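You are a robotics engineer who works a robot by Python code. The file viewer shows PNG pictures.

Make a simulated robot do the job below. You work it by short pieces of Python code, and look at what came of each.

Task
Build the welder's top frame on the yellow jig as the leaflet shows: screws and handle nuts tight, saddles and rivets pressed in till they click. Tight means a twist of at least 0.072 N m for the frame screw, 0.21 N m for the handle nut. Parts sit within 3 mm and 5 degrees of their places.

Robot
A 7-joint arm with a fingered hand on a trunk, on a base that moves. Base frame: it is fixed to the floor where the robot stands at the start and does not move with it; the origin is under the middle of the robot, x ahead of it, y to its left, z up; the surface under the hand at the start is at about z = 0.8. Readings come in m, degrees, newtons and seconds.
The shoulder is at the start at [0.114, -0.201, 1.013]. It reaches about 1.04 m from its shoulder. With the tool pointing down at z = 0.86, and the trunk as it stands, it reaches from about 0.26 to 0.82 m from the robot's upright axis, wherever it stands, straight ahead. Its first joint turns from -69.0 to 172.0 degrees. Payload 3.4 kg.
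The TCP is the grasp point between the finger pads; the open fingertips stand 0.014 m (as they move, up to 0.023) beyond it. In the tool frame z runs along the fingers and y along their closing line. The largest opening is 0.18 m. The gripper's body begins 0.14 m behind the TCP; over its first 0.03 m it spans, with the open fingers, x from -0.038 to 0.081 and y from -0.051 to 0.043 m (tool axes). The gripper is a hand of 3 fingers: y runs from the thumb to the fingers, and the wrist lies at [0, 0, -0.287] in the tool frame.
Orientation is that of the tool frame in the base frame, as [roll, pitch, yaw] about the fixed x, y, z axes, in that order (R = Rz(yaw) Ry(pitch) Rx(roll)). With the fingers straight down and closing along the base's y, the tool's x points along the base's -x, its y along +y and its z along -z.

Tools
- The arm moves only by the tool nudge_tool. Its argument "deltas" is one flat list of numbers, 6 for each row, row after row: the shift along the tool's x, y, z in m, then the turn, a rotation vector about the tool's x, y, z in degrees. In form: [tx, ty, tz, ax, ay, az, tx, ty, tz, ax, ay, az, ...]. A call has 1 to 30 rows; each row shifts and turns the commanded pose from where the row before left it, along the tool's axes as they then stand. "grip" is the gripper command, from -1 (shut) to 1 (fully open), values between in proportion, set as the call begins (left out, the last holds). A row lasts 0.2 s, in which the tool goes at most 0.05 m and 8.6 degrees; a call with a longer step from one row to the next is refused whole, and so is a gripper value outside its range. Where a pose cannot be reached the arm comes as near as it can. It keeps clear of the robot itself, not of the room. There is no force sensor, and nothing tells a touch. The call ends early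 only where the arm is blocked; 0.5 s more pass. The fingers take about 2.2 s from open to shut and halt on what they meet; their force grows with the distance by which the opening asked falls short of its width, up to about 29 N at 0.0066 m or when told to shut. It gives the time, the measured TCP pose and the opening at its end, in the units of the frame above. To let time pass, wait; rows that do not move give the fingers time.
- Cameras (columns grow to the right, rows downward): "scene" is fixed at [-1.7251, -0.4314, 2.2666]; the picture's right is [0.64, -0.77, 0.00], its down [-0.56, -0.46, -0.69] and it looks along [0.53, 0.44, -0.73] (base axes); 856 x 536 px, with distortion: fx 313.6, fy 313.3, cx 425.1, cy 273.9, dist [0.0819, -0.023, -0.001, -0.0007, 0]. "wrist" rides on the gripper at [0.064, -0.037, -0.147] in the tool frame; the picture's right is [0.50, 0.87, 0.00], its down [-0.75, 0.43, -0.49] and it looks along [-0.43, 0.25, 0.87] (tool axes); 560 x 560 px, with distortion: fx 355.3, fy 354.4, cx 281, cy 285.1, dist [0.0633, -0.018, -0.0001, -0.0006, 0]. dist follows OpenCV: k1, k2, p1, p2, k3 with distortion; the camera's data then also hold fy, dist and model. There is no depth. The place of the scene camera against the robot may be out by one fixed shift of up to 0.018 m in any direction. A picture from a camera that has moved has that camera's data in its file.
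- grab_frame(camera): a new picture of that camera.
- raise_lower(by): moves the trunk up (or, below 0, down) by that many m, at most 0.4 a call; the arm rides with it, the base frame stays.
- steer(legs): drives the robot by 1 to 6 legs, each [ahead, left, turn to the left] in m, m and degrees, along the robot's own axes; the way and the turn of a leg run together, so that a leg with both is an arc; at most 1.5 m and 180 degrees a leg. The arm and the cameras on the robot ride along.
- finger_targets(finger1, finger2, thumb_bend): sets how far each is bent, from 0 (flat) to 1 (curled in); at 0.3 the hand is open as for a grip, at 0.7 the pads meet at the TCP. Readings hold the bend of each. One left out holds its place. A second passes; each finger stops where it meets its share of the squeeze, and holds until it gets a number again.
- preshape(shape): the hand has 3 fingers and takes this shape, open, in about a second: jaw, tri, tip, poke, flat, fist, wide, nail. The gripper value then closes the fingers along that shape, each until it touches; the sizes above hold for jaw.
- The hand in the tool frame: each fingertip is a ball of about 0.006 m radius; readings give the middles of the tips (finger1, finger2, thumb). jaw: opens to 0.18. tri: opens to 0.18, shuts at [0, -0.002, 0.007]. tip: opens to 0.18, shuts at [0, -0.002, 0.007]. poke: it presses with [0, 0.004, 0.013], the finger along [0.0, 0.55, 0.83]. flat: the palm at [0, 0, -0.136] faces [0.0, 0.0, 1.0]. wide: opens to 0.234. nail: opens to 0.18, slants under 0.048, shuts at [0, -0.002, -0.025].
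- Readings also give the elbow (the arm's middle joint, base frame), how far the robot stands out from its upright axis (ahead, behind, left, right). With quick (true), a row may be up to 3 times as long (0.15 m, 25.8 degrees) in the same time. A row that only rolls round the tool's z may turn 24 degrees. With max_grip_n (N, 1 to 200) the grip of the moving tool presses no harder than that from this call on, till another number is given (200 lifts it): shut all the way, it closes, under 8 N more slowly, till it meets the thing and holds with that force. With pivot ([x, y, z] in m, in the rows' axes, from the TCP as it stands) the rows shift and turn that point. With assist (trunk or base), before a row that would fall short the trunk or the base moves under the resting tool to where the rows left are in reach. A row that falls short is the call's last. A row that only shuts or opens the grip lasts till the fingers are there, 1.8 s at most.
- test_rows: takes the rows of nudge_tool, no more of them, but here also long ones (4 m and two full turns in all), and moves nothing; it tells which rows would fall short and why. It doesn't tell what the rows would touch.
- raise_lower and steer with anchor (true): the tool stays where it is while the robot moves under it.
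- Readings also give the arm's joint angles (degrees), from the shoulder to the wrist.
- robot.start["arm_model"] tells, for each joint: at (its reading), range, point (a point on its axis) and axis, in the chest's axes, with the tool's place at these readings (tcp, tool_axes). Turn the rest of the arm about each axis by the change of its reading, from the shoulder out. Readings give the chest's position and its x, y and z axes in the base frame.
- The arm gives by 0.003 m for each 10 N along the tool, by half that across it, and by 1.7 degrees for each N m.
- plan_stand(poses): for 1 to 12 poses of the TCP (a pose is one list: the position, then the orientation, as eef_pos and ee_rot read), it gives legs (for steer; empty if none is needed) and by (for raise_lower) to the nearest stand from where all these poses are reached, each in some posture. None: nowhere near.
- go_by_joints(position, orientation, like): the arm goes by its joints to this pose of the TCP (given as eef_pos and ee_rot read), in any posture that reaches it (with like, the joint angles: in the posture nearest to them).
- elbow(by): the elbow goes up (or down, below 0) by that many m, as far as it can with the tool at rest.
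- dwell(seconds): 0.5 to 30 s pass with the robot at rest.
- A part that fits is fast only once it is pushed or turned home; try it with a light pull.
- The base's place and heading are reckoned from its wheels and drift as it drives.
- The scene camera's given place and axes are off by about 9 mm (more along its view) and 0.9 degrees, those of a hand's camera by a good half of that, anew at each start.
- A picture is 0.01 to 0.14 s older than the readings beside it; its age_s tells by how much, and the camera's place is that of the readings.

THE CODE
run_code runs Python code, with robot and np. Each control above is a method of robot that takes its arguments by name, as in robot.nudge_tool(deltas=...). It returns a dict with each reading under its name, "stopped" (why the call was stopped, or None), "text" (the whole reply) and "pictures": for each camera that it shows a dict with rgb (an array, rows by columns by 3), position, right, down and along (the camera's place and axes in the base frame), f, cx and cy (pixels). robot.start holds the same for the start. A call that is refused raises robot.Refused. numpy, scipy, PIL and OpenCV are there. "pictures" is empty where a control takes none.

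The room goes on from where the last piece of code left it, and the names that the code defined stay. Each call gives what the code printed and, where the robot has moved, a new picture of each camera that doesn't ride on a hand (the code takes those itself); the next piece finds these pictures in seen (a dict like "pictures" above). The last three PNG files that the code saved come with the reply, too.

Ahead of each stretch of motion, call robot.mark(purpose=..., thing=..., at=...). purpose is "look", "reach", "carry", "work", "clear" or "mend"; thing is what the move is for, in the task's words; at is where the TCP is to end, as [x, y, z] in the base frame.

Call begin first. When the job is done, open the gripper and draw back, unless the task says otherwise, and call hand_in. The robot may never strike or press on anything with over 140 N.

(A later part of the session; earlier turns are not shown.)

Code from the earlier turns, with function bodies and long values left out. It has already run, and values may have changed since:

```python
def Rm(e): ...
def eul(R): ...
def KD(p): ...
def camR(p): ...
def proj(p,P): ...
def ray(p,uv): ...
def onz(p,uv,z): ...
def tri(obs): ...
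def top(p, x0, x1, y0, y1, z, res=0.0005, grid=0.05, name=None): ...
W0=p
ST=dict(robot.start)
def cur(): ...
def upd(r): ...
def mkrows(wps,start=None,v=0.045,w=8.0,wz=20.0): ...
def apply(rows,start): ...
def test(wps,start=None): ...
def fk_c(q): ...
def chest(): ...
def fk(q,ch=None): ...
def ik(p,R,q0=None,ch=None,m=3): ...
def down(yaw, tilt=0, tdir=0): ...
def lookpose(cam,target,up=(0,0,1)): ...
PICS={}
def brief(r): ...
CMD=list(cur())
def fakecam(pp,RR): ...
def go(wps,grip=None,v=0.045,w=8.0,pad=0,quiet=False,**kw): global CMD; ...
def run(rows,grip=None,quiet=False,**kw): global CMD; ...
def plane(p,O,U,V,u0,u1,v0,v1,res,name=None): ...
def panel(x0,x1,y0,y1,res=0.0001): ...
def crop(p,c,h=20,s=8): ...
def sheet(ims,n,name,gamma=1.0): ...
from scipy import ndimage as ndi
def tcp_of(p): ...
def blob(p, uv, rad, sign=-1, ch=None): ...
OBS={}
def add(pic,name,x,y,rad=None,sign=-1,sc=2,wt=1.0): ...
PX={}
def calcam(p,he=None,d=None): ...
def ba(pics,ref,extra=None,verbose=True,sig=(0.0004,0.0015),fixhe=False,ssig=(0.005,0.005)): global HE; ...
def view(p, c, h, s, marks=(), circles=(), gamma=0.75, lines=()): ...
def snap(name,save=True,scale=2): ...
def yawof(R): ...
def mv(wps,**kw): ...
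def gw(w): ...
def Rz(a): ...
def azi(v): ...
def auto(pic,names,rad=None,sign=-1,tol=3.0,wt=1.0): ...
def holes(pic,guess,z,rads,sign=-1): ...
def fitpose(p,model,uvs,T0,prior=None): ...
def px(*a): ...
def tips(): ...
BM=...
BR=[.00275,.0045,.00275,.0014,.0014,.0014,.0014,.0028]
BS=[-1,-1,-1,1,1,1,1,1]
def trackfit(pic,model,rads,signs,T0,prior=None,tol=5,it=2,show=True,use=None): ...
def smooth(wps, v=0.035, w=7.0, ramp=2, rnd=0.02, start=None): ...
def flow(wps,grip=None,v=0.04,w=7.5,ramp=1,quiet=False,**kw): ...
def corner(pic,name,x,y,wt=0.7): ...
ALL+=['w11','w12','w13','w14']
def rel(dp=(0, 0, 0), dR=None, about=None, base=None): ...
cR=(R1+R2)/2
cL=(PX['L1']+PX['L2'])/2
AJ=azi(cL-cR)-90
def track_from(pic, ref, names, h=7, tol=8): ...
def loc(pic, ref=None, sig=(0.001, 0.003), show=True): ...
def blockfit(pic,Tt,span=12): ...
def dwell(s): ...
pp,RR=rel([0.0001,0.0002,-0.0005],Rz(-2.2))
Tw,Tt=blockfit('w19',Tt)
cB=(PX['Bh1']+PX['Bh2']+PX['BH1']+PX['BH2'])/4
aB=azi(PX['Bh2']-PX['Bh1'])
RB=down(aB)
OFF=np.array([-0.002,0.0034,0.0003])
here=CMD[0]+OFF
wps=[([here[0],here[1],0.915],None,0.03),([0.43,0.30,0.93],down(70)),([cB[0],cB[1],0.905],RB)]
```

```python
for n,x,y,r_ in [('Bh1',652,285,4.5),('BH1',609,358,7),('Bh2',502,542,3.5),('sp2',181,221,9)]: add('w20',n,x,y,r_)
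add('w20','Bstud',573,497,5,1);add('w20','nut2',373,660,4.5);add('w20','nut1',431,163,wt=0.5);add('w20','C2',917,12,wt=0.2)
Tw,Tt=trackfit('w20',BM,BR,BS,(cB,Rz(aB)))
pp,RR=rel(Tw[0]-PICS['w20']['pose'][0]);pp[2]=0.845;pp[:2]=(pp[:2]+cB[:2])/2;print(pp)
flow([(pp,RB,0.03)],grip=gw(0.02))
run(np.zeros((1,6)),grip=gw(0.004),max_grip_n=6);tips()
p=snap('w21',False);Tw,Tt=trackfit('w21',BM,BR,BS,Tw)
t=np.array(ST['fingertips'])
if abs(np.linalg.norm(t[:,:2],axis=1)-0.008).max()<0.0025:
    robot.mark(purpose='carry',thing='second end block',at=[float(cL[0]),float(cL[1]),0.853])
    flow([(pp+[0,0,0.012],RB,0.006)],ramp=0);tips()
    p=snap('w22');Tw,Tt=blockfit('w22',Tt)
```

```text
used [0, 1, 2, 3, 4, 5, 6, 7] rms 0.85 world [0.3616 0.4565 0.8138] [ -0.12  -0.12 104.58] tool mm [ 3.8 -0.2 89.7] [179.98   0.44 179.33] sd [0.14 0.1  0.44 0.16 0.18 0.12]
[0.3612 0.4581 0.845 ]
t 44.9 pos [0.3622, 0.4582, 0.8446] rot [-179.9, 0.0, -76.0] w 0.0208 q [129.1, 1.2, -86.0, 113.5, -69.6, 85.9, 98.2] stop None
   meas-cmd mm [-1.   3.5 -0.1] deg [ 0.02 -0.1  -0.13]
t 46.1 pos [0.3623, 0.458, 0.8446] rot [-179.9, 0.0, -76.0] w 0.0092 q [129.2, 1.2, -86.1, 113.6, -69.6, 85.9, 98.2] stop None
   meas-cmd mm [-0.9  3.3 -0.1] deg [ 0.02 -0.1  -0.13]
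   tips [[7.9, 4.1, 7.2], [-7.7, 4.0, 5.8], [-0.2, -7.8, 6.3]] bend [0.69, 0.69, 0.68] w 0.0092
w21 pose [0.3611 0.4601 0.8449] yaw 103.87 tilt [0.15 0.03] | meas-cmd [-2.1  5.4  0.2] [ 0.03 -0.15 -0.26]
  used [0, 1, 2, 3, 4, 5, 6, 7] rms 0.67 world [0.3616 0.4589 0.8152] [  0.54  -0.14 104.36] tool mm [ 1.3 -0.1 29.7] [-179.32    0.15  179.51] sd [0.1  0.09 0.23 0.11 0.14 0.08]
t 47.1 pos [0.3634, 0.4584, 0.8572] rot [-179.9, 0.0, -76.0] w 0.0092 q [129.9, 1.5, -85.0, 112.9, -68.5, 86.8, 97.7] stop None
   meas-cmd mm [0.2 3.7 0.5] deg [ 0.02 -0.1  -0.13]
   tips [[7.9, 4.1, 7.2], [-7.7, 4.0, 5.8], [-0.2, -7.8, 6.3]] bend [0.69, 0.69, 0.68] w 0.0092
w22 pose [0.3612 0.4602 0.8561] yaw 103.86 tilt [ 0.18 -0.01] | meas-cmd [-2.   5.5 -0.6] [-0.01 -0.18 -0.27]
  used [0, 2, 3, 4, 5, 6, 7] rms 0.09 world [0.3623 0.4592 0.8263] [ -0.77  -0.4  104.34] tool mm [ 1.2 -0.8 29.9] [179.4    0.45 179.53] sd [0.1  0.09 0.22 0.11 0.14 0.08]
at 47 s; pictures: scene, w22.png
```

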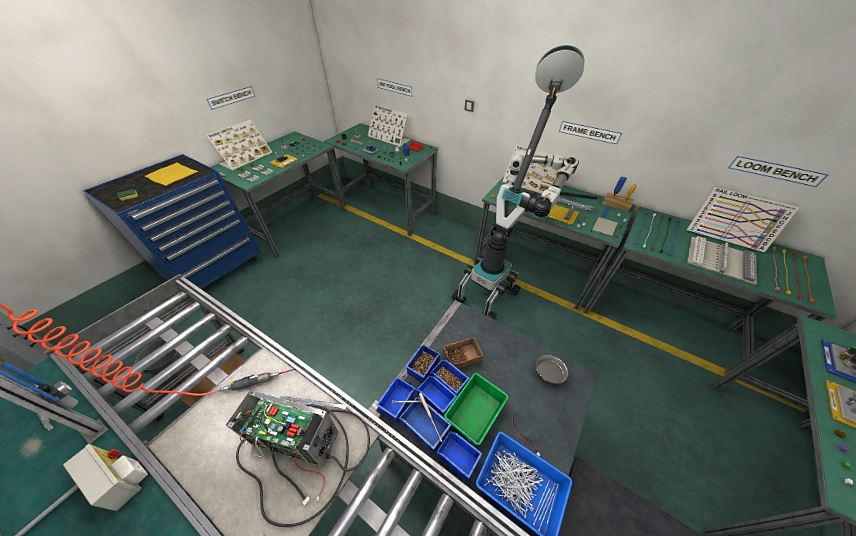

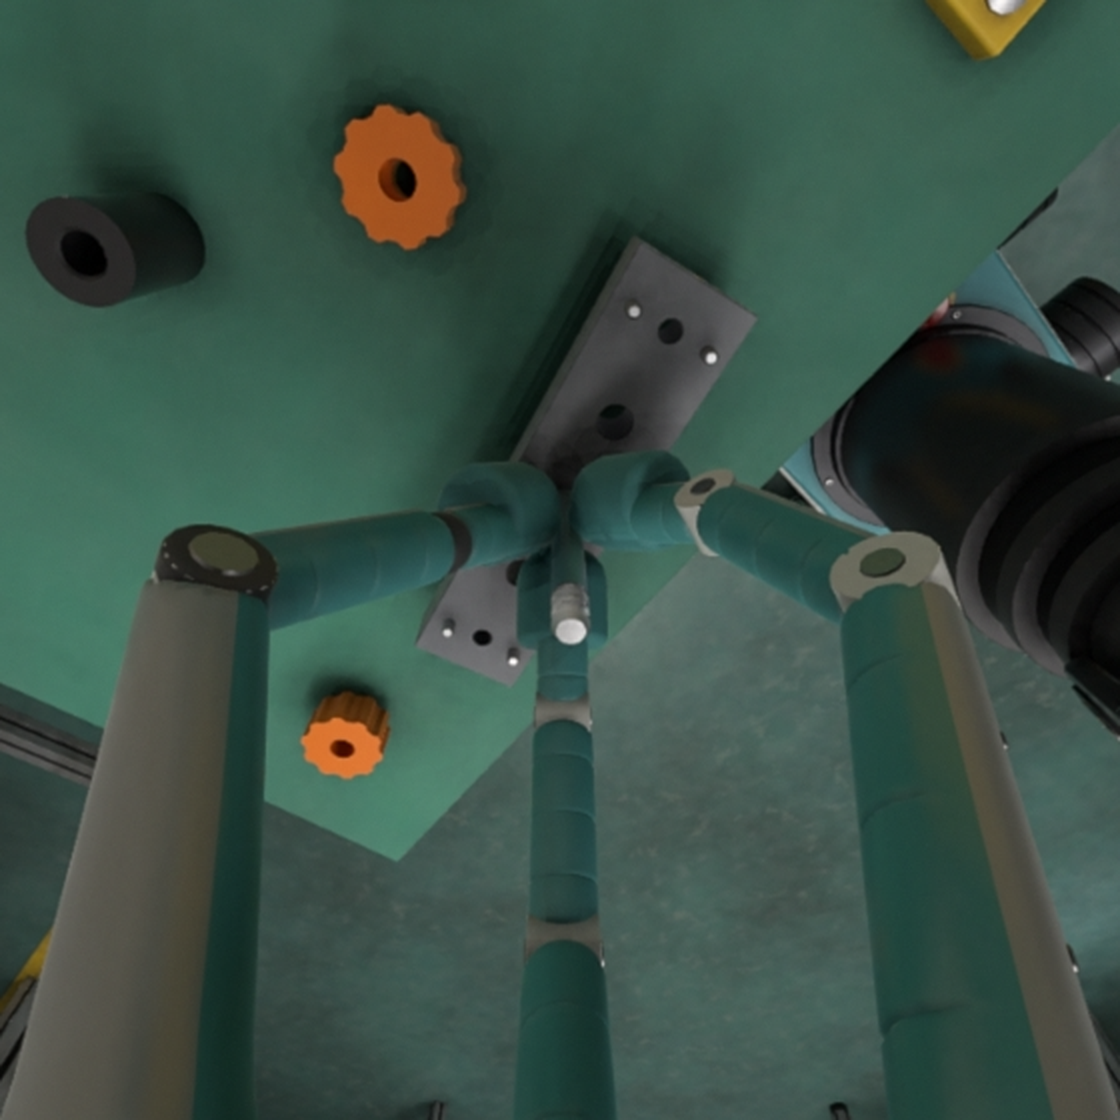

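```python
Rt=down(AJ+180-0.4);tgt=cL-Rt@Tt[0];tgt[2]=0.869
flow([([pp[0],pp[1],0.876],RB,0.012),([0.44,0.31,0.876],down(170)),(tgt,Rt,0.02)],v=0.03,w=6,ramp=2);tips()
p=snap('w23');Tw,Tt=blockfit('w23',Tt)
```

```text
t 51.1 pos [0.4682, 0.2773, 0.8694] rot [179.8, 0.0, 5.8] w 0.0077 q [121.3, 33.7, -79.7, 120.4, -72.1, 99.6, -6.8] stop None
   meas-cmd mm [-0.3  2.1  0.7] deg [-0.2  -0.02 -0.08]
   tips [[7.9, 4.1, 7.2], [-6.5, 4.6, 7.9], [-0.2, -7.8, 6.3]] bend [0.69, 0.69, 0.68] w 0.0077
w23 pose [0.4669 0.2763 0.87  ] yaw 185.80 tilt [-0.02 -0.07] | meas-cmd [-1.5  1.1  1.3] [-0.07  0.02 -0.08]
  used [0, 2, 3, 4, 5, 6, 7] rms 0.22 world [0.468  0.2769 0.8383] [   0.32   -1.65 -170.28] tool mm [ 1.1 -0.5 31.7] [-179.75    1.61  176.08] sd [0.1  0.09 0.24 0.14 0.12 0.08]
at 51 s; pictures: scene, w23.png
```

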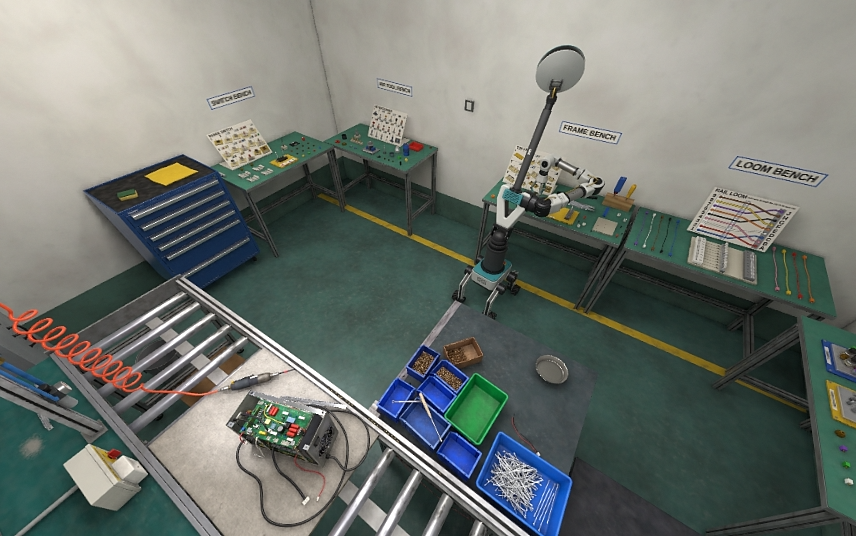

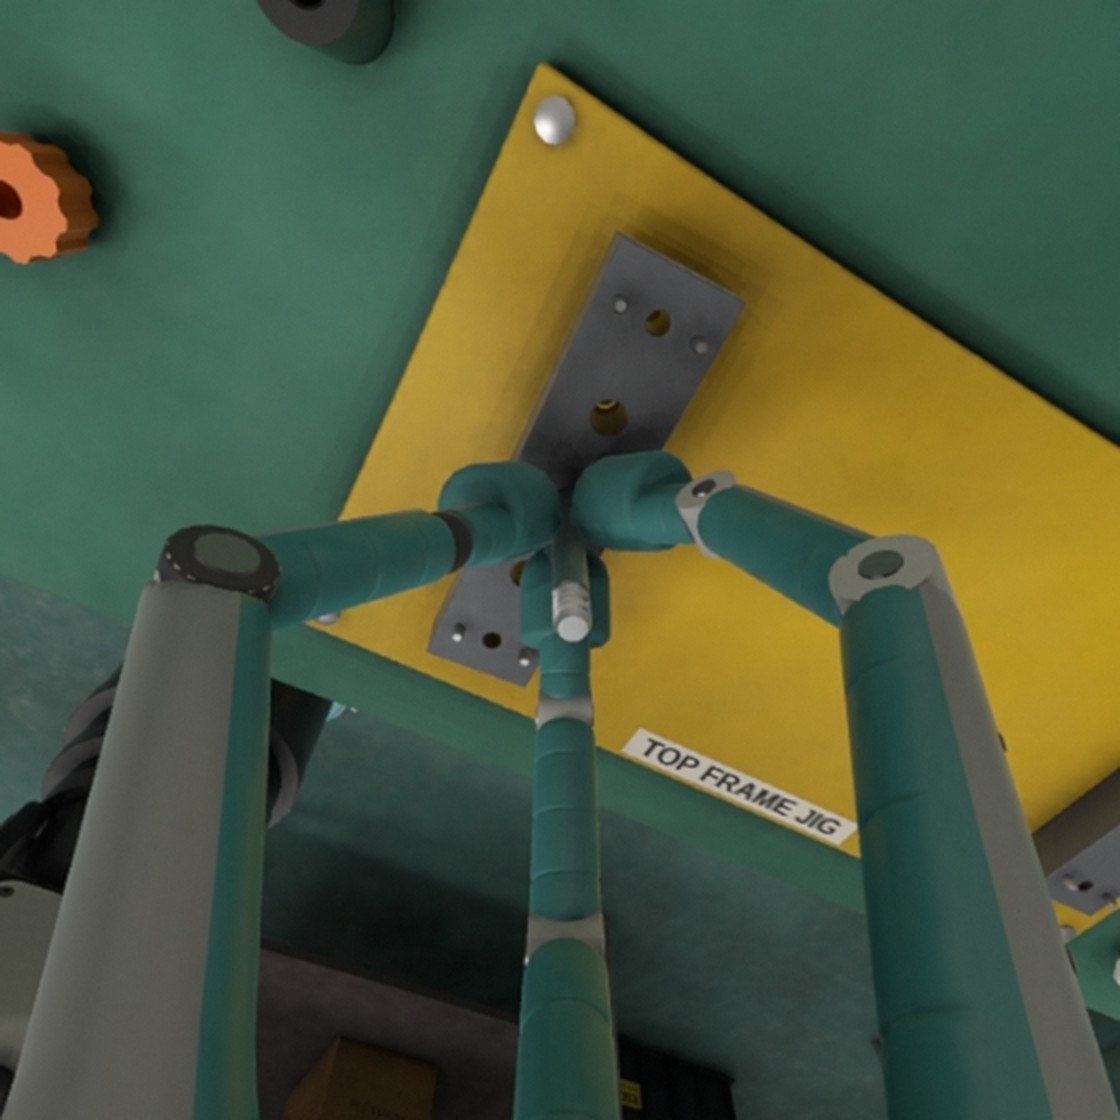

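```python
add('w23','C1',555,120,wt=0.6)
for n,x,y in [('J1',541,63),('T1',840,845),('T2',858,824),('T3',639,728),('T4',621,751)]: corner('w23',n,x,y,0.5)
ALL+=['w19','w20','w23']
names=ba(ALL,2,sig=(0.0007,0.002))
for n in ['L1','L2','R1','R2','C1','C2','C3','C4','J1','T1','T2','T3','T4','nut1','nut2','sp1','sp2','s1']: print(n,PX[n])
Tw,Tt=blockfit('w23',Tt);cL=(PX['L1']+PX['L2'])/2;print(cL,Tw[0]+Tw[1]@[0,0,-0.016])
```

```text
corner far w23 T1 [-2.4421  0.5495]
HE mm [ 5.68 -4.34 -4.84] deg [-0.    0.   -0.07] sd [0.73 0.58 2.05] [0.09 0.12 0.13]
stands [0, 1] [[-0.49 -1.57 -0.03]
 [ 1.94  1.28  0.01]]
w0 rms 0.36 [-0.01 -0.03 -0.04 -0.12 -0.05 -0.01] [('lf', 1.7)]
w1 rms 0.37 [ 0.04  0.02  0.53 -0.04 -0.03  0.  ] [('C1', 1.0), ('lf', 1.0), ('J1', 1.0)]
w2 rms 0.5 [-0.03 -0.03 -1.41  0.06  0.05  0.  ] []
w3 rms 0.35 [-0.16  0.47 -0.4   0.02  0.03 -0.02] []
w4 rms 0.38 [-0.72 -0.39 -0.08 -0.03  0.01  0.05] [('Ac4', 1.1)]
w5 rms 0.17 [-0.26 -0.11  0.78  0.03  0.09  0.06] []
w6 rms 0.21 [-0.73  1.05  0.21  0.05  0.02  0.02] []
w7 rms 0.64 [ 0.29 -0.87 -0.25  0.08 -0.1  -0.01] [('lf', 1.0), ('T2', 1.2), ('s1', 2.0)]
w8 rms 0.34 [ 0.59 -0.08  0.45 -0.02 -0.03  0.05] [('lf', 1.1)]
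w11 rms 0.08 [ 0.13 -0.63 -0.28 -0.05 -0.08 -0.05] []
w12 rms 0.14 [ 0.45 -0.77 -0.21  0.   -0.01 -0.02] []
w13 rms 0.12 [ 0.55 -0.61  0.3  -0.    0.   -0.06] []
w14 rms 0.21 [ 0.54  0.06  0.16  0.    0.05 -0.  ] []
w19 rms 0.23 [-0.41  1.09  0.48  0.01  0.05 -0.02] []
w20 rms 0.25 [-0.1   1.18  0.3   0.01  0.02  0.02] []
w23 rms 0.78 [-0.22  0.17 -1.34  0.06 -0.03  0.01] [('T1', 1.2), ('T4', 1.3)]
L1 [0.4936 0.2821 0.8192]
L2 [0.4419 0.2762 0.8192]
R1 [0.5248 0.0095 0.8184]
R2 [0.4731 0.0034 0.8181]
C1 [0.5382 0.3315 0.8081]
C2 [0.3717 0.3125 0.8075]
C3 [ 0.5791 -0.0288  0.8084]
C4 [ 0.4133 -0.0478  0.8069]
J1 [0.5455 0.3411 0.8062]
T1 [0.3932 0.0772 0.8081]
T2 [0.4069 0.0789 0.8068]
T3 [0.3945 0.188  0.8073]
T4 [0.3805 0.1857 0.8077]
nut1 [0.4444 0.4301 0.8172]
nut2 [0.3506 0.5851 0.8171]
sp1 [0.527  0.3854 0.8325]
sp2 [0.4821 0.4875 0.833 ]
s1 [ 0.4719 -0.0804  0.8068]
  used [0, 2, 3, 4, 5, 6, 7] rms 0.21 world [0.4673 0.2769 0.8374] [   0.32   -1.52 -170.04] tool mm [ 0.6 -0.4 31.3] [-179.69    1.52  175.84] sd [0.1  0.09 0.24 0.14 0.12 0.08]
[0.4677 0.2791 0.8192] [0.4669 0.2768 0.8214]
at 51 s; pictures: none, as the robot has not moved
```

```python
bot=Tw[0]+Tw[1]@[0,0,-0.016];yb=eul(Tw[1])[2]%360
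pp,RR=rel([cL[0]-bot[0],cL[1]-bot[1],-0.001],Rz(AJ+180-yb),bot)
flow([(pp,RR,0.002)],w=1.5,ramp=0);tips()
p=snap('w24',False);p=loc('w24','w23');Tw,Tt=blockfit('w24',Tt);print('bottom',Tw[0]+Tw[1]@[0,0,-0.016],cL,AJ-180)
```

```text
t 52.1 pos [0.4696, 0.2814, 0.8679] rot [179.8, 0.1, 2.5] w 0.0077 q [121.4, 33.4, -80.2, 120.1, -72.2, 99.2, -3.5] stop None
   meas-cmd mm [0.2 3.8 0.2] deg [-0.2   0.09  0.31]
   tips [[7.9, 4.1, 7.2], [-6.5, 4.6, 7.9], [-0.2, -7.8, 6.3]] bend [0.69, 0.69, 0.68] w 0.0077
w24 pose [0.4675 0.2811 0.8687] yaw 182.35 tilt [-0.13  0.11] | meas-cmd [-1.9  3.5  1. ] [0.11 0.13 0.15]
  loc w24 4 feat, med 0.11 corr [-0.28 -1.66 -1.23  0.01 -0.03  0.08] true-cmd [-2.2  1.8 -0.3] []
  used [0, 2, 3, 4, 5, 6, 7] rms 0.20 world [0.4678 0.2802 0.8365] [  -0.76   -1.49 -173.4 ] tool mm [ 0.6 -0.7 30.9] [179.38   1.41 175.83] sd [0.1  0.09 0.24 0.14 0.11 0.08]
bottom [0.4673 0.2804 0.8205] [0.4677 0.2791 0.8192] -173.72125124730684
at 52 s; pictures: scene
```

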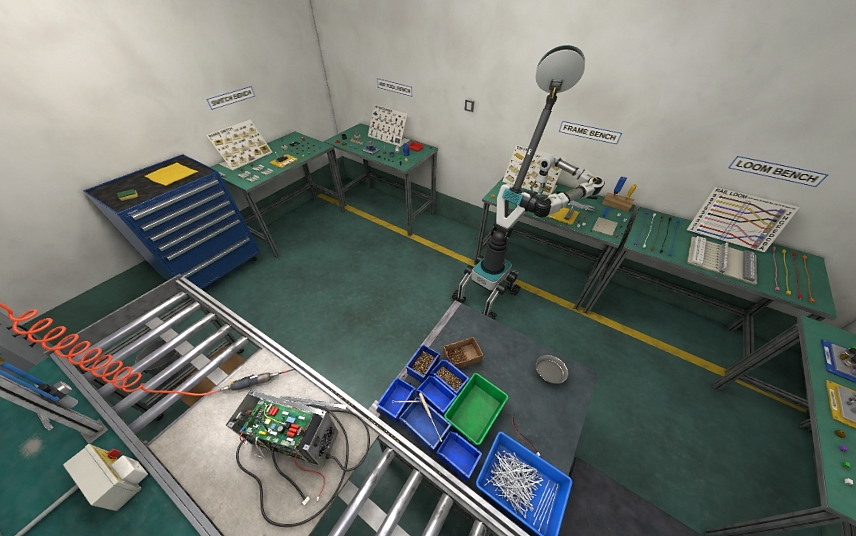

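```python
pp,RR=rel([0.0003,-0.0009,-0.0003])
flow([(pp,RR,0.001),(pp+[0,0,-0.004],RR,0.002),(pp+[0,0,-0.013],RR,0.004)],ramp=0);tips()
p=snap('w25');p=loc('w25','w23');Tw,Tt=blockfit('w25',Tt);print('bottom',Tw[0]+Tw[1]@[0,0,-0.016],cL,AJ-180)
```

```text
t 53.6 pos [0.4681, 0.2806, 0.8548] rot [179.8, 0.1, 2.4] w 0.0081 q [120.2, 33.7, -80.8, 121.0, -73.7, 98.5, -3.3] stop None
   meas-cmd mm [-1.6  3.9  0.4] deg [-0.2   0.09  0.21]
   tips [[7.9, 4.1, 7.2], [-7.4, 3.9, 5.9], [-0.2, -7.8, 6.3]] bend [0.69, 0.69, 0.68] w 0.0081
w25 pose [0.4662 0.2791 0.8563] yaw 182.30 tilt [-0.09  0.15] | meas-cmd [-3.5  2.4  1.9] [0.15 0.09 0.11]
  loc w25 4 feat, med 0.06 corr [ 0.81 -0.7  -1.54  0.03 -0.05  0.08] true-cmd [-2.7  1.7  0.4] []
  used [0, 2, 3, 4, 5, 6, 7] rms 0.10 world [0.468  0.2792 0.8249] [  -0.3     0.01 -174.18] tool mm [ 1.  -0.7 29.9] [179.88  -0.03 176.56] sd [0.1  0.09 0.22 0.14 0.11 0.08]
bottom [0.468  0.2793 0.8089] [0.4677 0.2791 0.8192] -173.72125124730684
at 54 s; pictures: scene, w25.png
```

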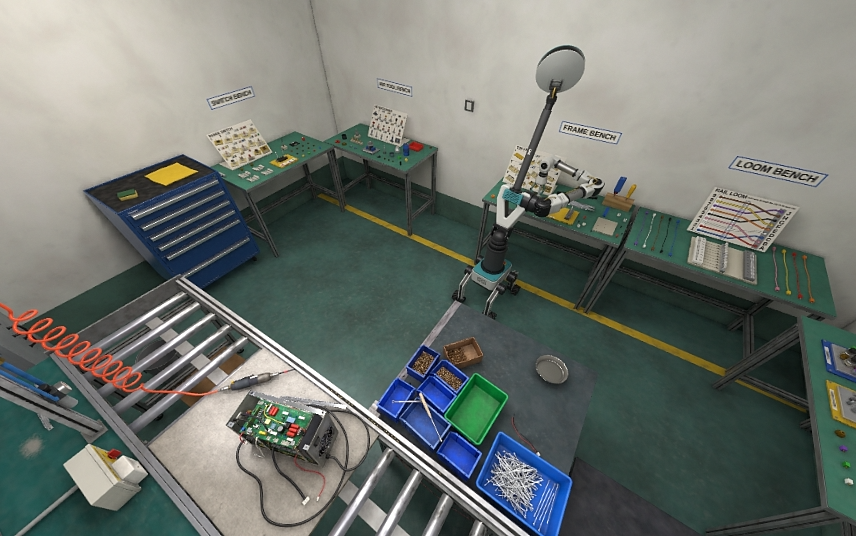

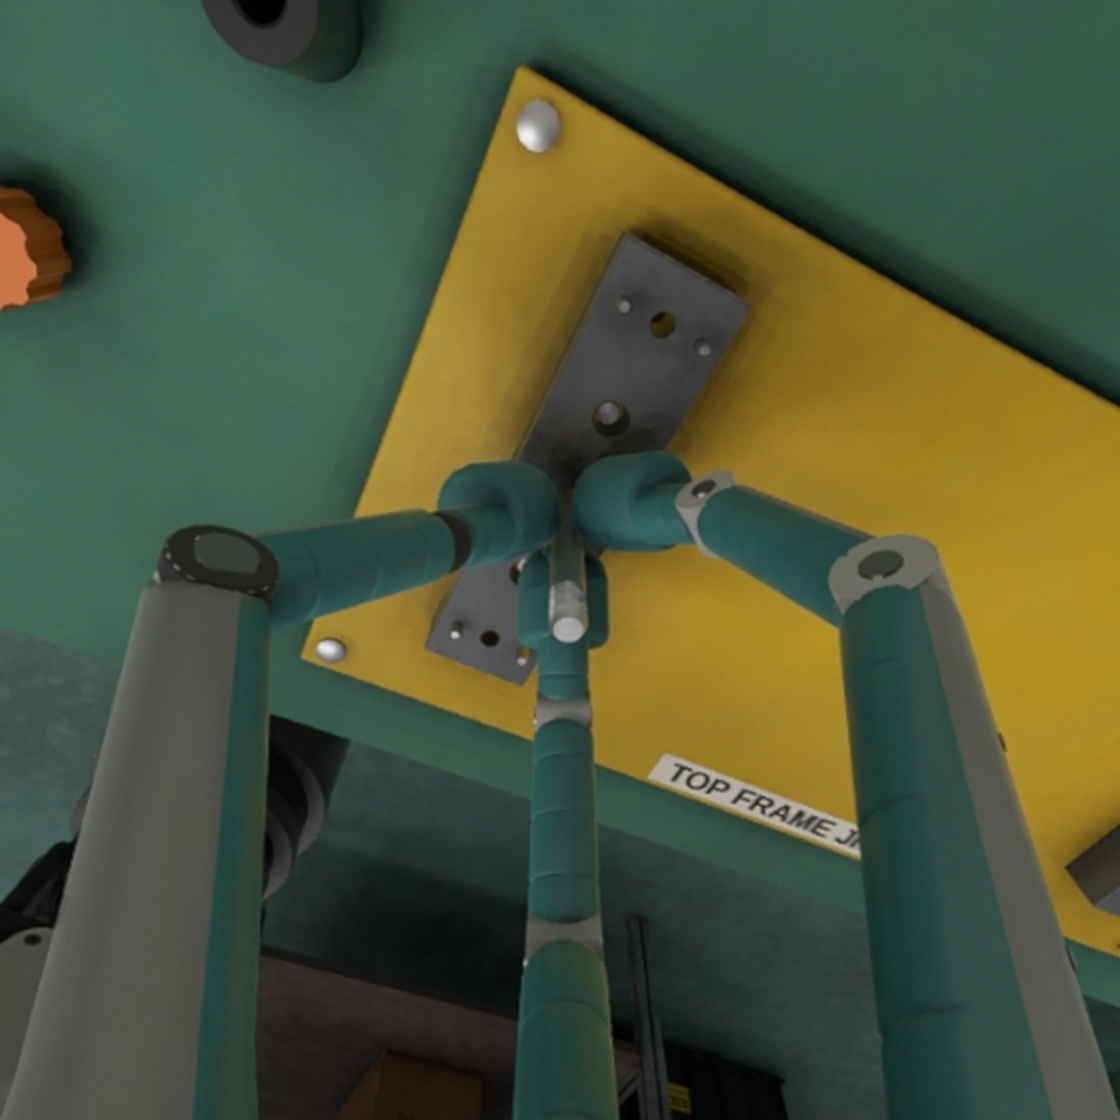

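```python
BLK_L=Tw
here=CMD[0]+OFF
robot.mark(purpose='clear',thing='second end block',at=[float(here[0]),float(here[1]),0.915])
run(np.zeros((1,6)),grip=gw(0.03),quiet=True)
c1=PX['r1e'].copy();a1=azi(PX['r1b']-PX['r1h']);print(c1,a1)
robot.mark(purpose='reach',thing='rail',at=[float(c1[0]),float(c1[1]),0.812])
flow([([here[0],here[1],0.915],None,0.03),([0.585,0.09,0.935],down(a1))],v=0.048,w=8,grip=gw(0.06))
p=snap('w26');tips()
```

```text
[0.6554 0.0388 0.8079] 97.6025565819806
t 58.3 pos [0.5865, 0.0896, 0.9351] rot [179.9, -0.2, -82.5] w 0.0593 q [132.9, 55.8, -89.7, 101.6, -72.4, 107.3, 40.8] stop None
   meas-cmd mm [-0.5  3.   0.4] deg [-0.21  0.07 -0.1 ]
w26 pose [0.5857 0.0913 0.936 ] yaw 97.56 tilt [ 0.15 -0.25] | meas-cmd [-1.3  4.7  1.3] [-0.25 -0.15 -0.05]
   tips [[30.6, 17.4, 6.6], [-31.7, 18.5, 8.4], [0.7, -35.7, 7.8]] bend [0.57, 0.57, 0.57] w 0.0593
at 58 s; pictures: scene, w26.png
```

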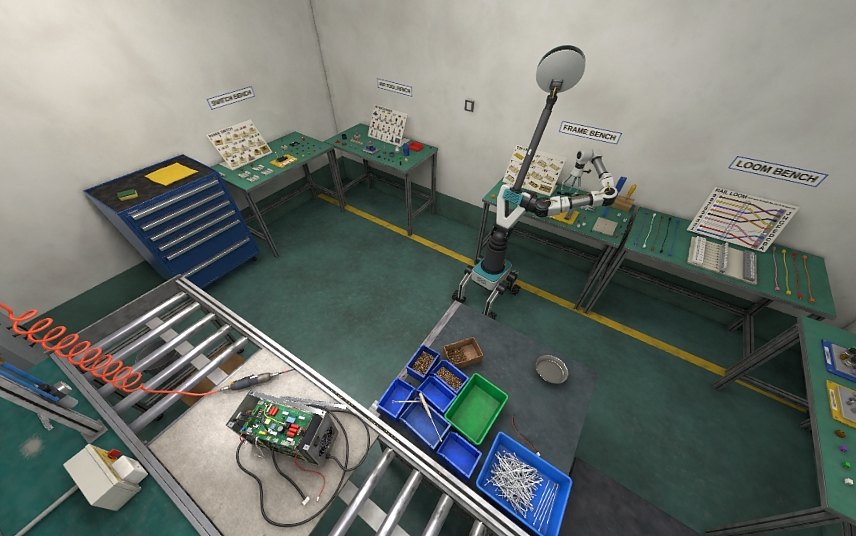

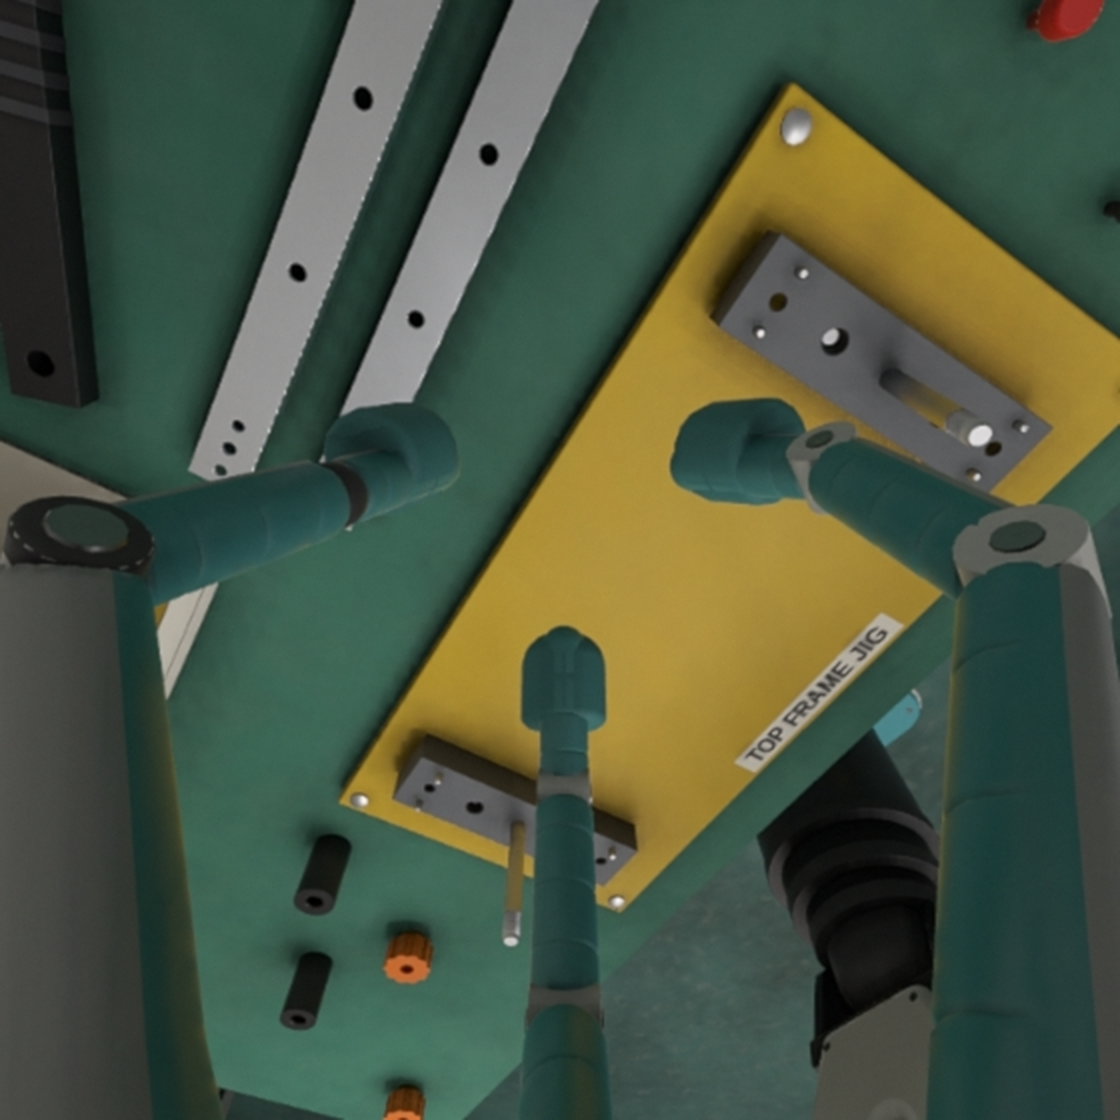

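```python
for n,x,y,r_,s_ in [('RhF',778,301,4.5,-1),('RhN',992,448,4,-1),('RpFi',761,332,2.5,1),('RpFo',803,273,2.5,1),('RpNi',976,475,2,1),('RpNo',1023,427,2,1),('Rstud',980,434,5,1),('LhF',429,788,2.5,-1),('LhN',602,861,2.2,-1),('LpFi',439,778,1.5,1),('LpNi',613,853,1.5,1),('Lstud',511,940,3,1),
   ('r1e',489,154,5,-1),('r1d',416,319,4.3,-1),('r2e',363,97,5,-1),('r2d',298,272,4.5,-1),('r2c',238,426,2.8,-1),('r2b',229,448,3,-1),('r2a',221,470,2.5,-1),('hd1',41,362,6.5,-1),('sp1',314,901,3.5,-1),('sp2',298,1019,3,-1),('nut1',407,969,2.5,-1)]: add('w26',n,x,y,r_,s_)
for n,x,y in [('C3',796,126),('C1',360,800),('C2',617,902)]: add('w26',n,x,y,wt=0.6)
for n,x,y in [('J3',792,83),('J1',338,801),('J2',621,913),('T1',903,626),('T2',883,614),('T3',736,761),('T4',752,773)]: add('w26',n,x,y,wt=0.35)
for n,x,y,r_,s_ in [('RhN',686,338,6,-1),('RpNo',651,317,3,1),('RpNi',724,369,3,1),('RhF',474,633,4,-1),('RpFo',440,623,2.5,1),('RpFi',505,656,2.3,1)]: add('w19',n,x,y,r_,s_)
add('w19','Rstud',573,633,wt=0.5)
for n,x,y,r_,s_ in [('LhF',662,324,6,-1),('LpFo',625,306,3,1),('LpFi',704,349,3,1),('LhN',489,638,4.3,-1),('LpNo',456,633,2.5,1),('LpNi',522,660,2.3,1),('Lstud',568,628,6,1)]: add('w25',n,x,y,r_,s_)
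add('w25','C2',331,650,wt=0.6)
for k in list(OBS):
    if k[1] in('T1','T2','T3','T4','lf','s1'): OBS[k]=(OBS[k][0],min(OBS[k][1],0.3))
ALL+=['w25','w26']
names=ba(ALL,2,sig=(0.0007,0.002),verbose=False)
for n in names:
    if n[0] in 'RL' or n in('r1b','r1e','r1h','r2e','C1','C2','C3','C4'): print(n,PX[n])
print(np.linalg.norm(PX['RhF']-PX['LhF']),np.linalg.norm(PX['RhN']-PX['LhN']),np.linalg.norm(PX['r1b']-PX['r1h']))
ims=[view(PICS['w19']['cal'],(60,365),60,5),view(PICS['w19']['cal'],(310,460),60,5),view(PICS['w26']['cal'],(195,230),50,6),view(PICS['w26']['cal'],(370,225),50,6)]
sheet(ims,2,'a.png')
```

```text
far w26 LpFi [-0.8008  2.0965]
far w26 LpNi [-0.3367  2.0663]
HE mm [ 5.49 -4.04 -5.7 ] deg [-0.04 -0.01 -0.21] sd [0.49 0.47 1.96] [0.07 0.07 0.11]
stands [0, 1] [[ 0.29 -1.99  0.  ]
 [ 1.75  1.12  0.01]]
C1 [0.5377 0.3315 0.8095]
C2 [0.3716 0.3122 0.8091]
C3 [ 0.5797 -0.0283  0.8091]
C4 [ 0.4137 -0.0475  0.8075]
L1 [0.4933 0.2821 0.8207]
L2 [0.4416 0.2761 0.8206]
LhF [0.5196 0.2847 0.8264]
LhN [0.4163 0.274  0.8266]
LpFi [0.5206 0.2731 0.8294]
LpNi [0.4165 0.2624 0.8298]
Lstud [0.4683 0.2793 0.8899]
R1 [0.5251 0.01   0.8194]
R2 [0.4734 0.0038 0.8189]
RhF [0.5503 0.0134 0.8264]
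RhN [0.4469 0.0013 0.8265]
RpFi [0.5491 0.0245 0.8315]
RpFo [0.5517 0.0025 0.8315]
RpNi [0.4457 0.0123 0.8315]
RpNo [ 0.4483 -0.0096  0.8315]
Rstud [0.4983 0.0073 0.8892]
r1b [0.6367 0.1754 0.809 ]
r1e [0.6554 0.0395 0.8092]
r1h [ 0.6738 -0.0962  0.8093]
r2e [0.6955 0.0521 0.8092]
0.27298217862162005 0.27441866741299303 0.27417999538703
at 58 s; pictures: a.png
```

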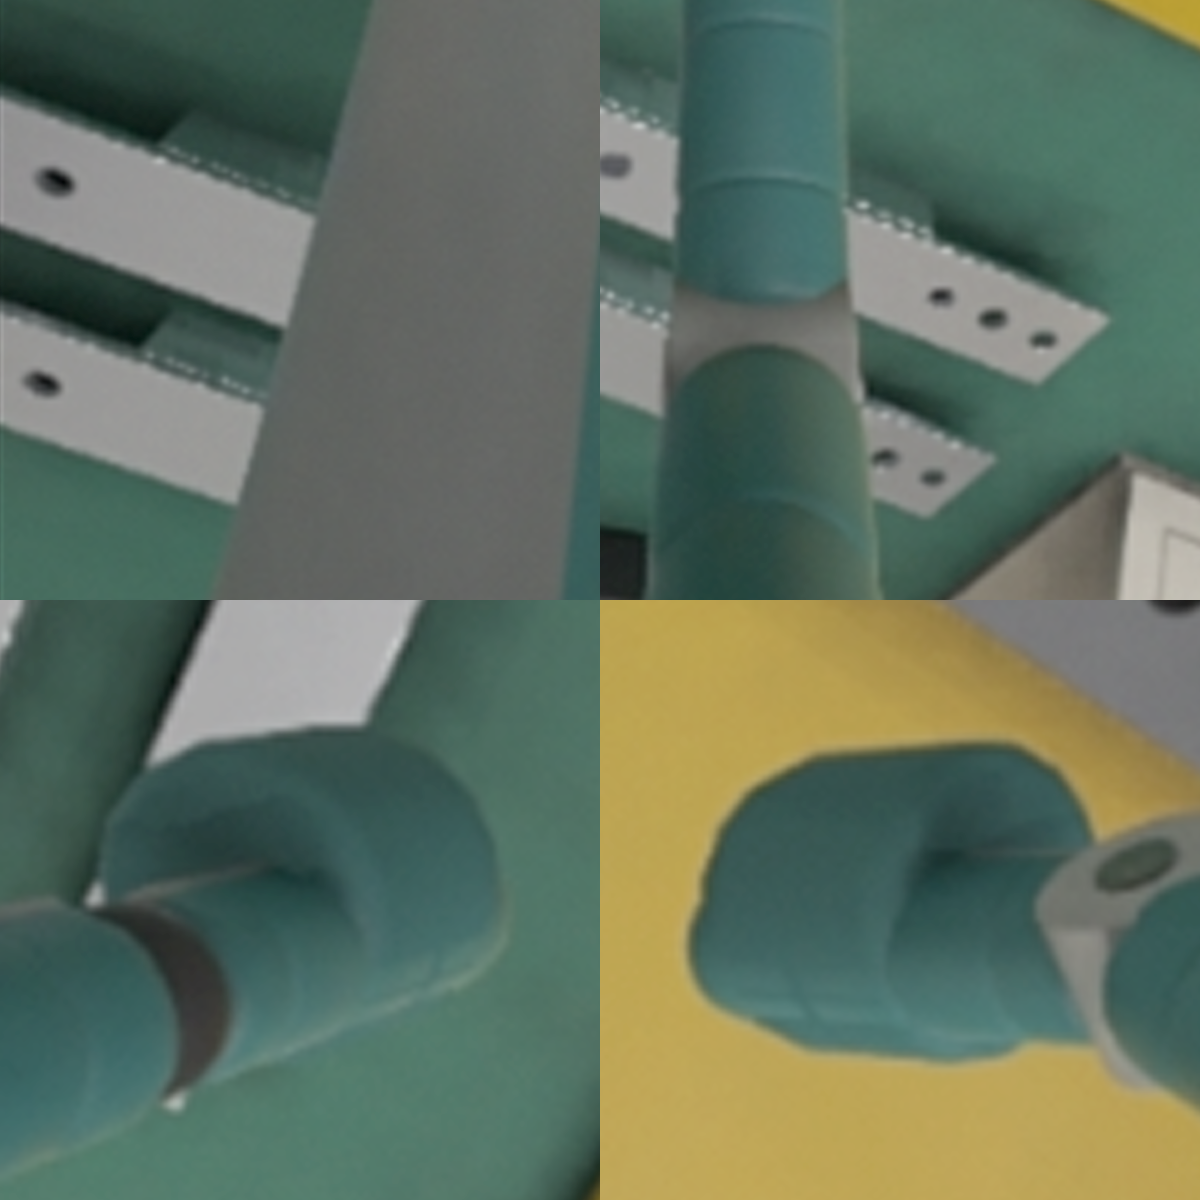

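```python
def toolcam(he=None):
    d=dict(W0);d['pose']=(np.zeros(3),np.eye(3));return calcam(d,he)
TC=toolcam()
def fingerplane(uv,az,lat=0):
    # point of pixel uv in the radial plane of the finger at tool azimuth az -> (r,z) mm
    e=np.array([np.cos(np.radians(az)),np.sin(np.radians(az)),0]);n=np.array([-e[1],e[0],0])
    d=ray(TC,uv)[0];o=TC['position'];t=(lat-o@n)/(d@n);P=o+t*d;return np.round([P@e*1000,P[2]*1000],1)
print('w26 tips r=36')
for nm,g in [('tip',(690,462)),('pad rim inner',(748,470)),('pad rim outer',(795,430)),('link at pad',(762,458)),('joint1',(815,460)),('joint2',(1020,565))]: print('f1',nm,fingerplane(px(*g),30))
for nm,g in [('tip',(440,462)),('link at pad',(385,467)),('joint1',(335,490)),('joint2',(80,555))]: print('th',nm,fingerplane(px(*g),-90))
def padmodel(tip,az,th,s1=0.008,s2=0.026,R=0.011):
    e=np.array([np.cos(np.radians(az)),np.sin(np.radians(az)),0]);ax=e*np.sin(np.radians(th))+np.array([0,0,-1])*np.cos(np.radians(th))
    n=np.array([-e[1],e[0],0]);b=np.cross(ax,n);t=np.linspace(0,6.283,30)
    return [tip+ax*s+R*(np.outer(np.cos(t),n)+np.outer(np.sin(t),b)) for s in (s1,s2)]
q=dict(TC);q['rgb']=PICS['w26']['rgb'];ims=[]
for th in (15,33):
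    for tp,az in (((0.0312,0.018,0.007),30),((-0.0312,0.018,0.007),150),((0,-0.036,0.007),-90)):
        tp=np.array(tp);ims.append(view(q,proj(q,tp+[0,0,-0.01])[0],50,4.5,circles=[(tp,0.006)],lines=padmodel(tp,az,th)))
sheet(ims,3,'a.png')
```

```text
w26 tips r=36
f1 tip [35.8 14.2]
f1 pad rim inner [46.4 -4.7]
f1 pad rim outer [59.5  2.9]
f1 link at pad [50.3 -2.4]
f1 joint1 [ 58.5 -14.6]
f1 joint2 [ 69.3 -68.1]
th tip [35.6 14. ]
th link at pad [46.2 -3.1]
th joint1 [ 52.1 -23. ]
th joint2 [ 73.1 -69.3]
at 58 s; pictures: a.png
```

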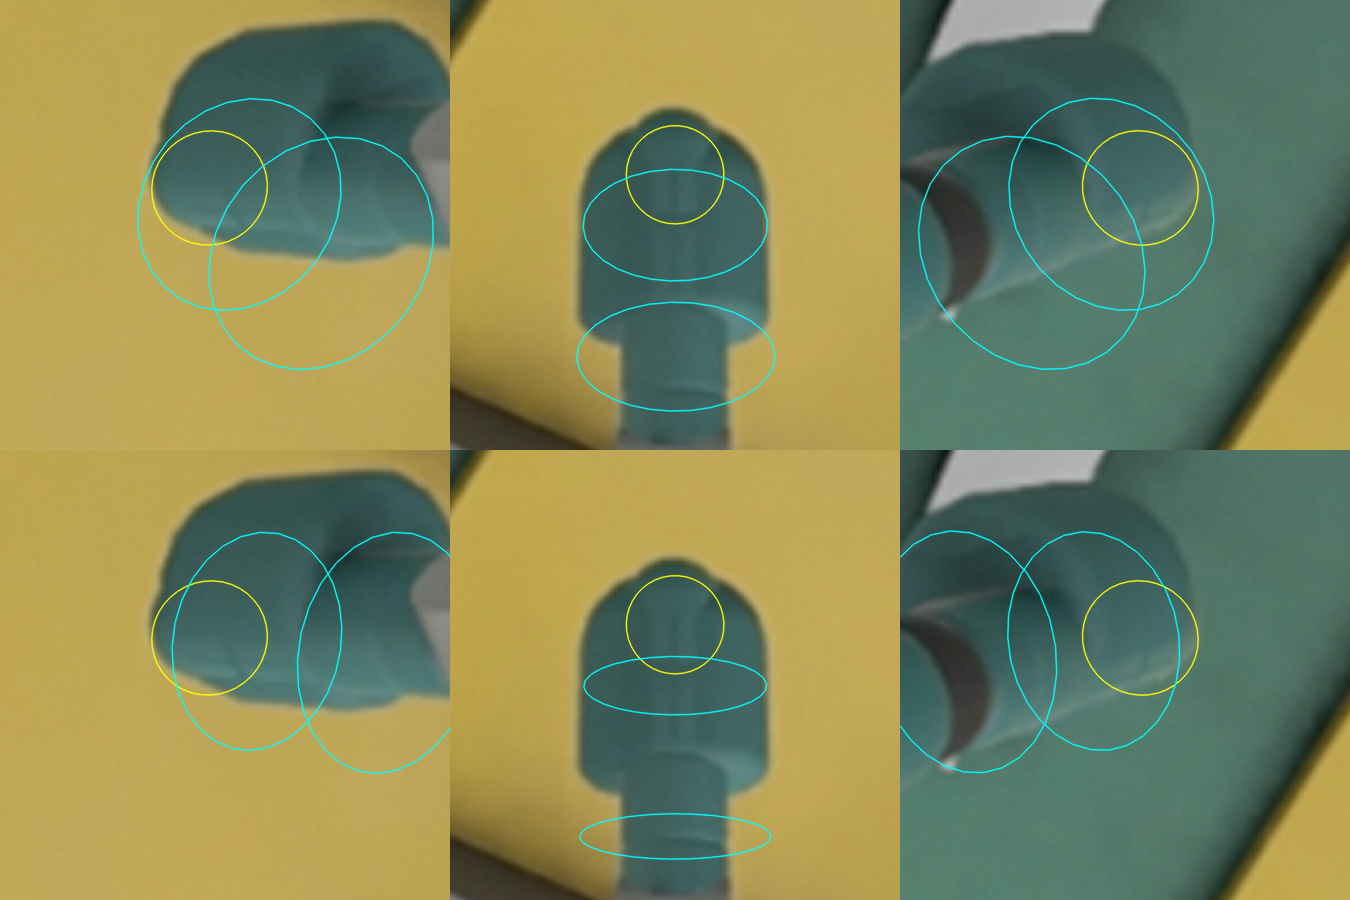

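```python
def profile(p,P0,P1,n=400,wid=None,m=1,ch=None):
    t=np.linspace(0,1,n)[:,None];P=P0+t*(P1-P0);g=(p['rgb'].astype(np.float32).mean(2) if ch is None else p['rgb'].astype(np.float32)@np.array(ch,np.float32));out=0
    for s in (np.linspace(-1,1,m) if m>1 else [0]):
        uv=proj(p,P+(0 if wid is None else s*wid));out=out+ndi.map_coordinates(g,uv.T[::-1],order=1)
    return out/m
def edges(pr,L):
    th=(np.percentile(pr,90)+np.percentile(pr,10))/2;s=pr-th;i=np.where(s[:-1]*s[1:]<0)[0]
    return np.round(((i+s[i]/(s[i]-s[i+1]))/(len(pr)-1)*L-L/2)*1000,2)
p=PICS['w26']['cal']
u=PX['r1b']-PX['r1h'];u/=np.linalg.norm(u);n=np.cross(u,[0,0,1])
c=PX['r1e']+u*0.02;print('across',edges(profile(p,c-n*0.07,c+n*0.07,wid=u*0.005,m=9),0.14))
print([round(float((PX['r1'+k]-PX['r1e'])@u*1000),1) for k in 'abcdefghi'])
for nm,rr in (('r1e',.0028),('r2e',.0028),('r2b',.0028),('r2c',.0022),('RhF',.0028),('hd1',.0045)):
    c=PX[nm];print(nm,edges(profile(p,c-n*2*rr,c+n*2*rr),4*rr),edges(profile(p,c-u*2*rr,c+u*2*rr),4*rr))
c=PX['r2a'];print('end',edges(profile(PICS['w3']['cal'],c-u*0.01+n*0.006,c+u*0.01+n*0.006),0.02))
ims=[view(PICS['w6']['cal'],(330,168),40,7),view(PICS['w25']['cal'],(330,165),40,7),view(PICS['w12']['cal'],(260,28),30,9)]
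sheet(ims,3,'a.png')
```

```text
across [-11.39  11.08  30.55  52.84]
[148.1, 137.2, 126.2, 60.1, 0.0, -60.2, -126.1, -137.0, -148.1]
r1e [-3.02  2.99] [-3.01  3.06]
r2e [-2.91  2.96] [-3.04  3.03]
r2b [-2.43  2.43] [-2.36  2.55]
r2c [-2.22  2.02] [-1.94  2.14]
RhF [-3.04  3.03] [-2.86  2.92]
hd1 [-4.53  4.35] [-4.85  4.72]
end [6.43]
at 58 s; pictures: a.png
```

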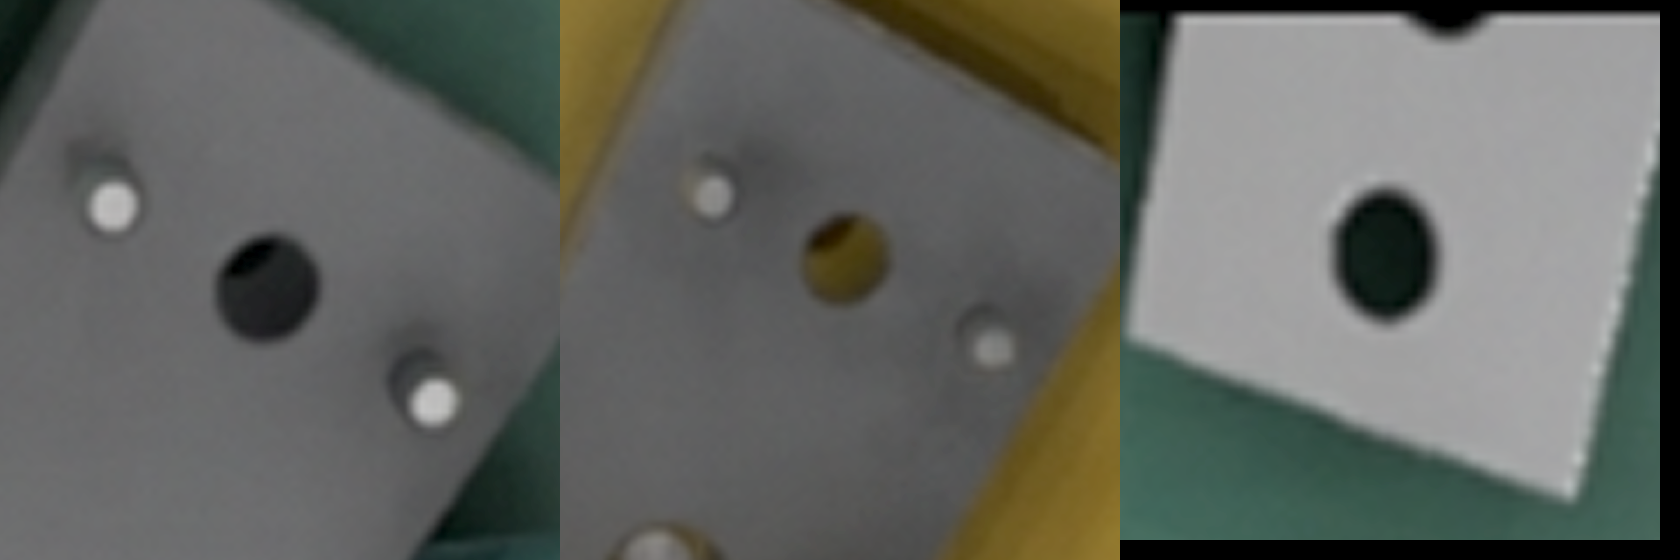

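```python
def bend(r): return 0.7-(r-0.0063)/0.225
def fing(f1=None,f2=None,th=None):
    a={}
    if f1 is not None:a['finger1']=float(f1)
    if f2 is not None:a['finger2']=float(f2)
    if th is not None:a['thumb_bend']=float(th)
    r=upd(robot.finger_targets(**a));tips();return r
c1=PX['r1e'].copy();a1=azi(PX['r1b']-PX['r1h']);R1_=down(a1)
g1=c1-R1_[:,1]*0.002;g1[2]=0.8135
OFF=np.array([-0.002,0.0034,0.0005])
flow([(g1+[0,0,0.02],R1_)],v=0.04,max_grip_n=10)
fing(bend(0.046),bend(0.046),bend(0.0173))
p=snap('w27')
```

```text
t 59.9 pos [0.6578, 0.0396, 0.8337] rot [179.9, -0.3, -82.5] w 0.0593 q [123.8, 57.6, -94.6, 93.3, -81.9, 98.1, 28.1] stop None
   meas-cmd mm [-1.6  3.2  0.7] deg [-0.31  0.06 -0.28]
   tips [[40.1, 21.9, 7.4], [-40.3, 23.1, 7.9], [-0.1, -18.4, 6.9]] bend [0.52, 0.52, 0.65] w 0.0428
w27 pose [0.6579 0.0388 0.8332] yaw 97.49 tilt [ 0.22 -0.26] | meas-cmd [-1.5  2.4  0.2] [-0.25 -0.22 -0.3 ]
at 61 s; pictures: scene, w27.png
```

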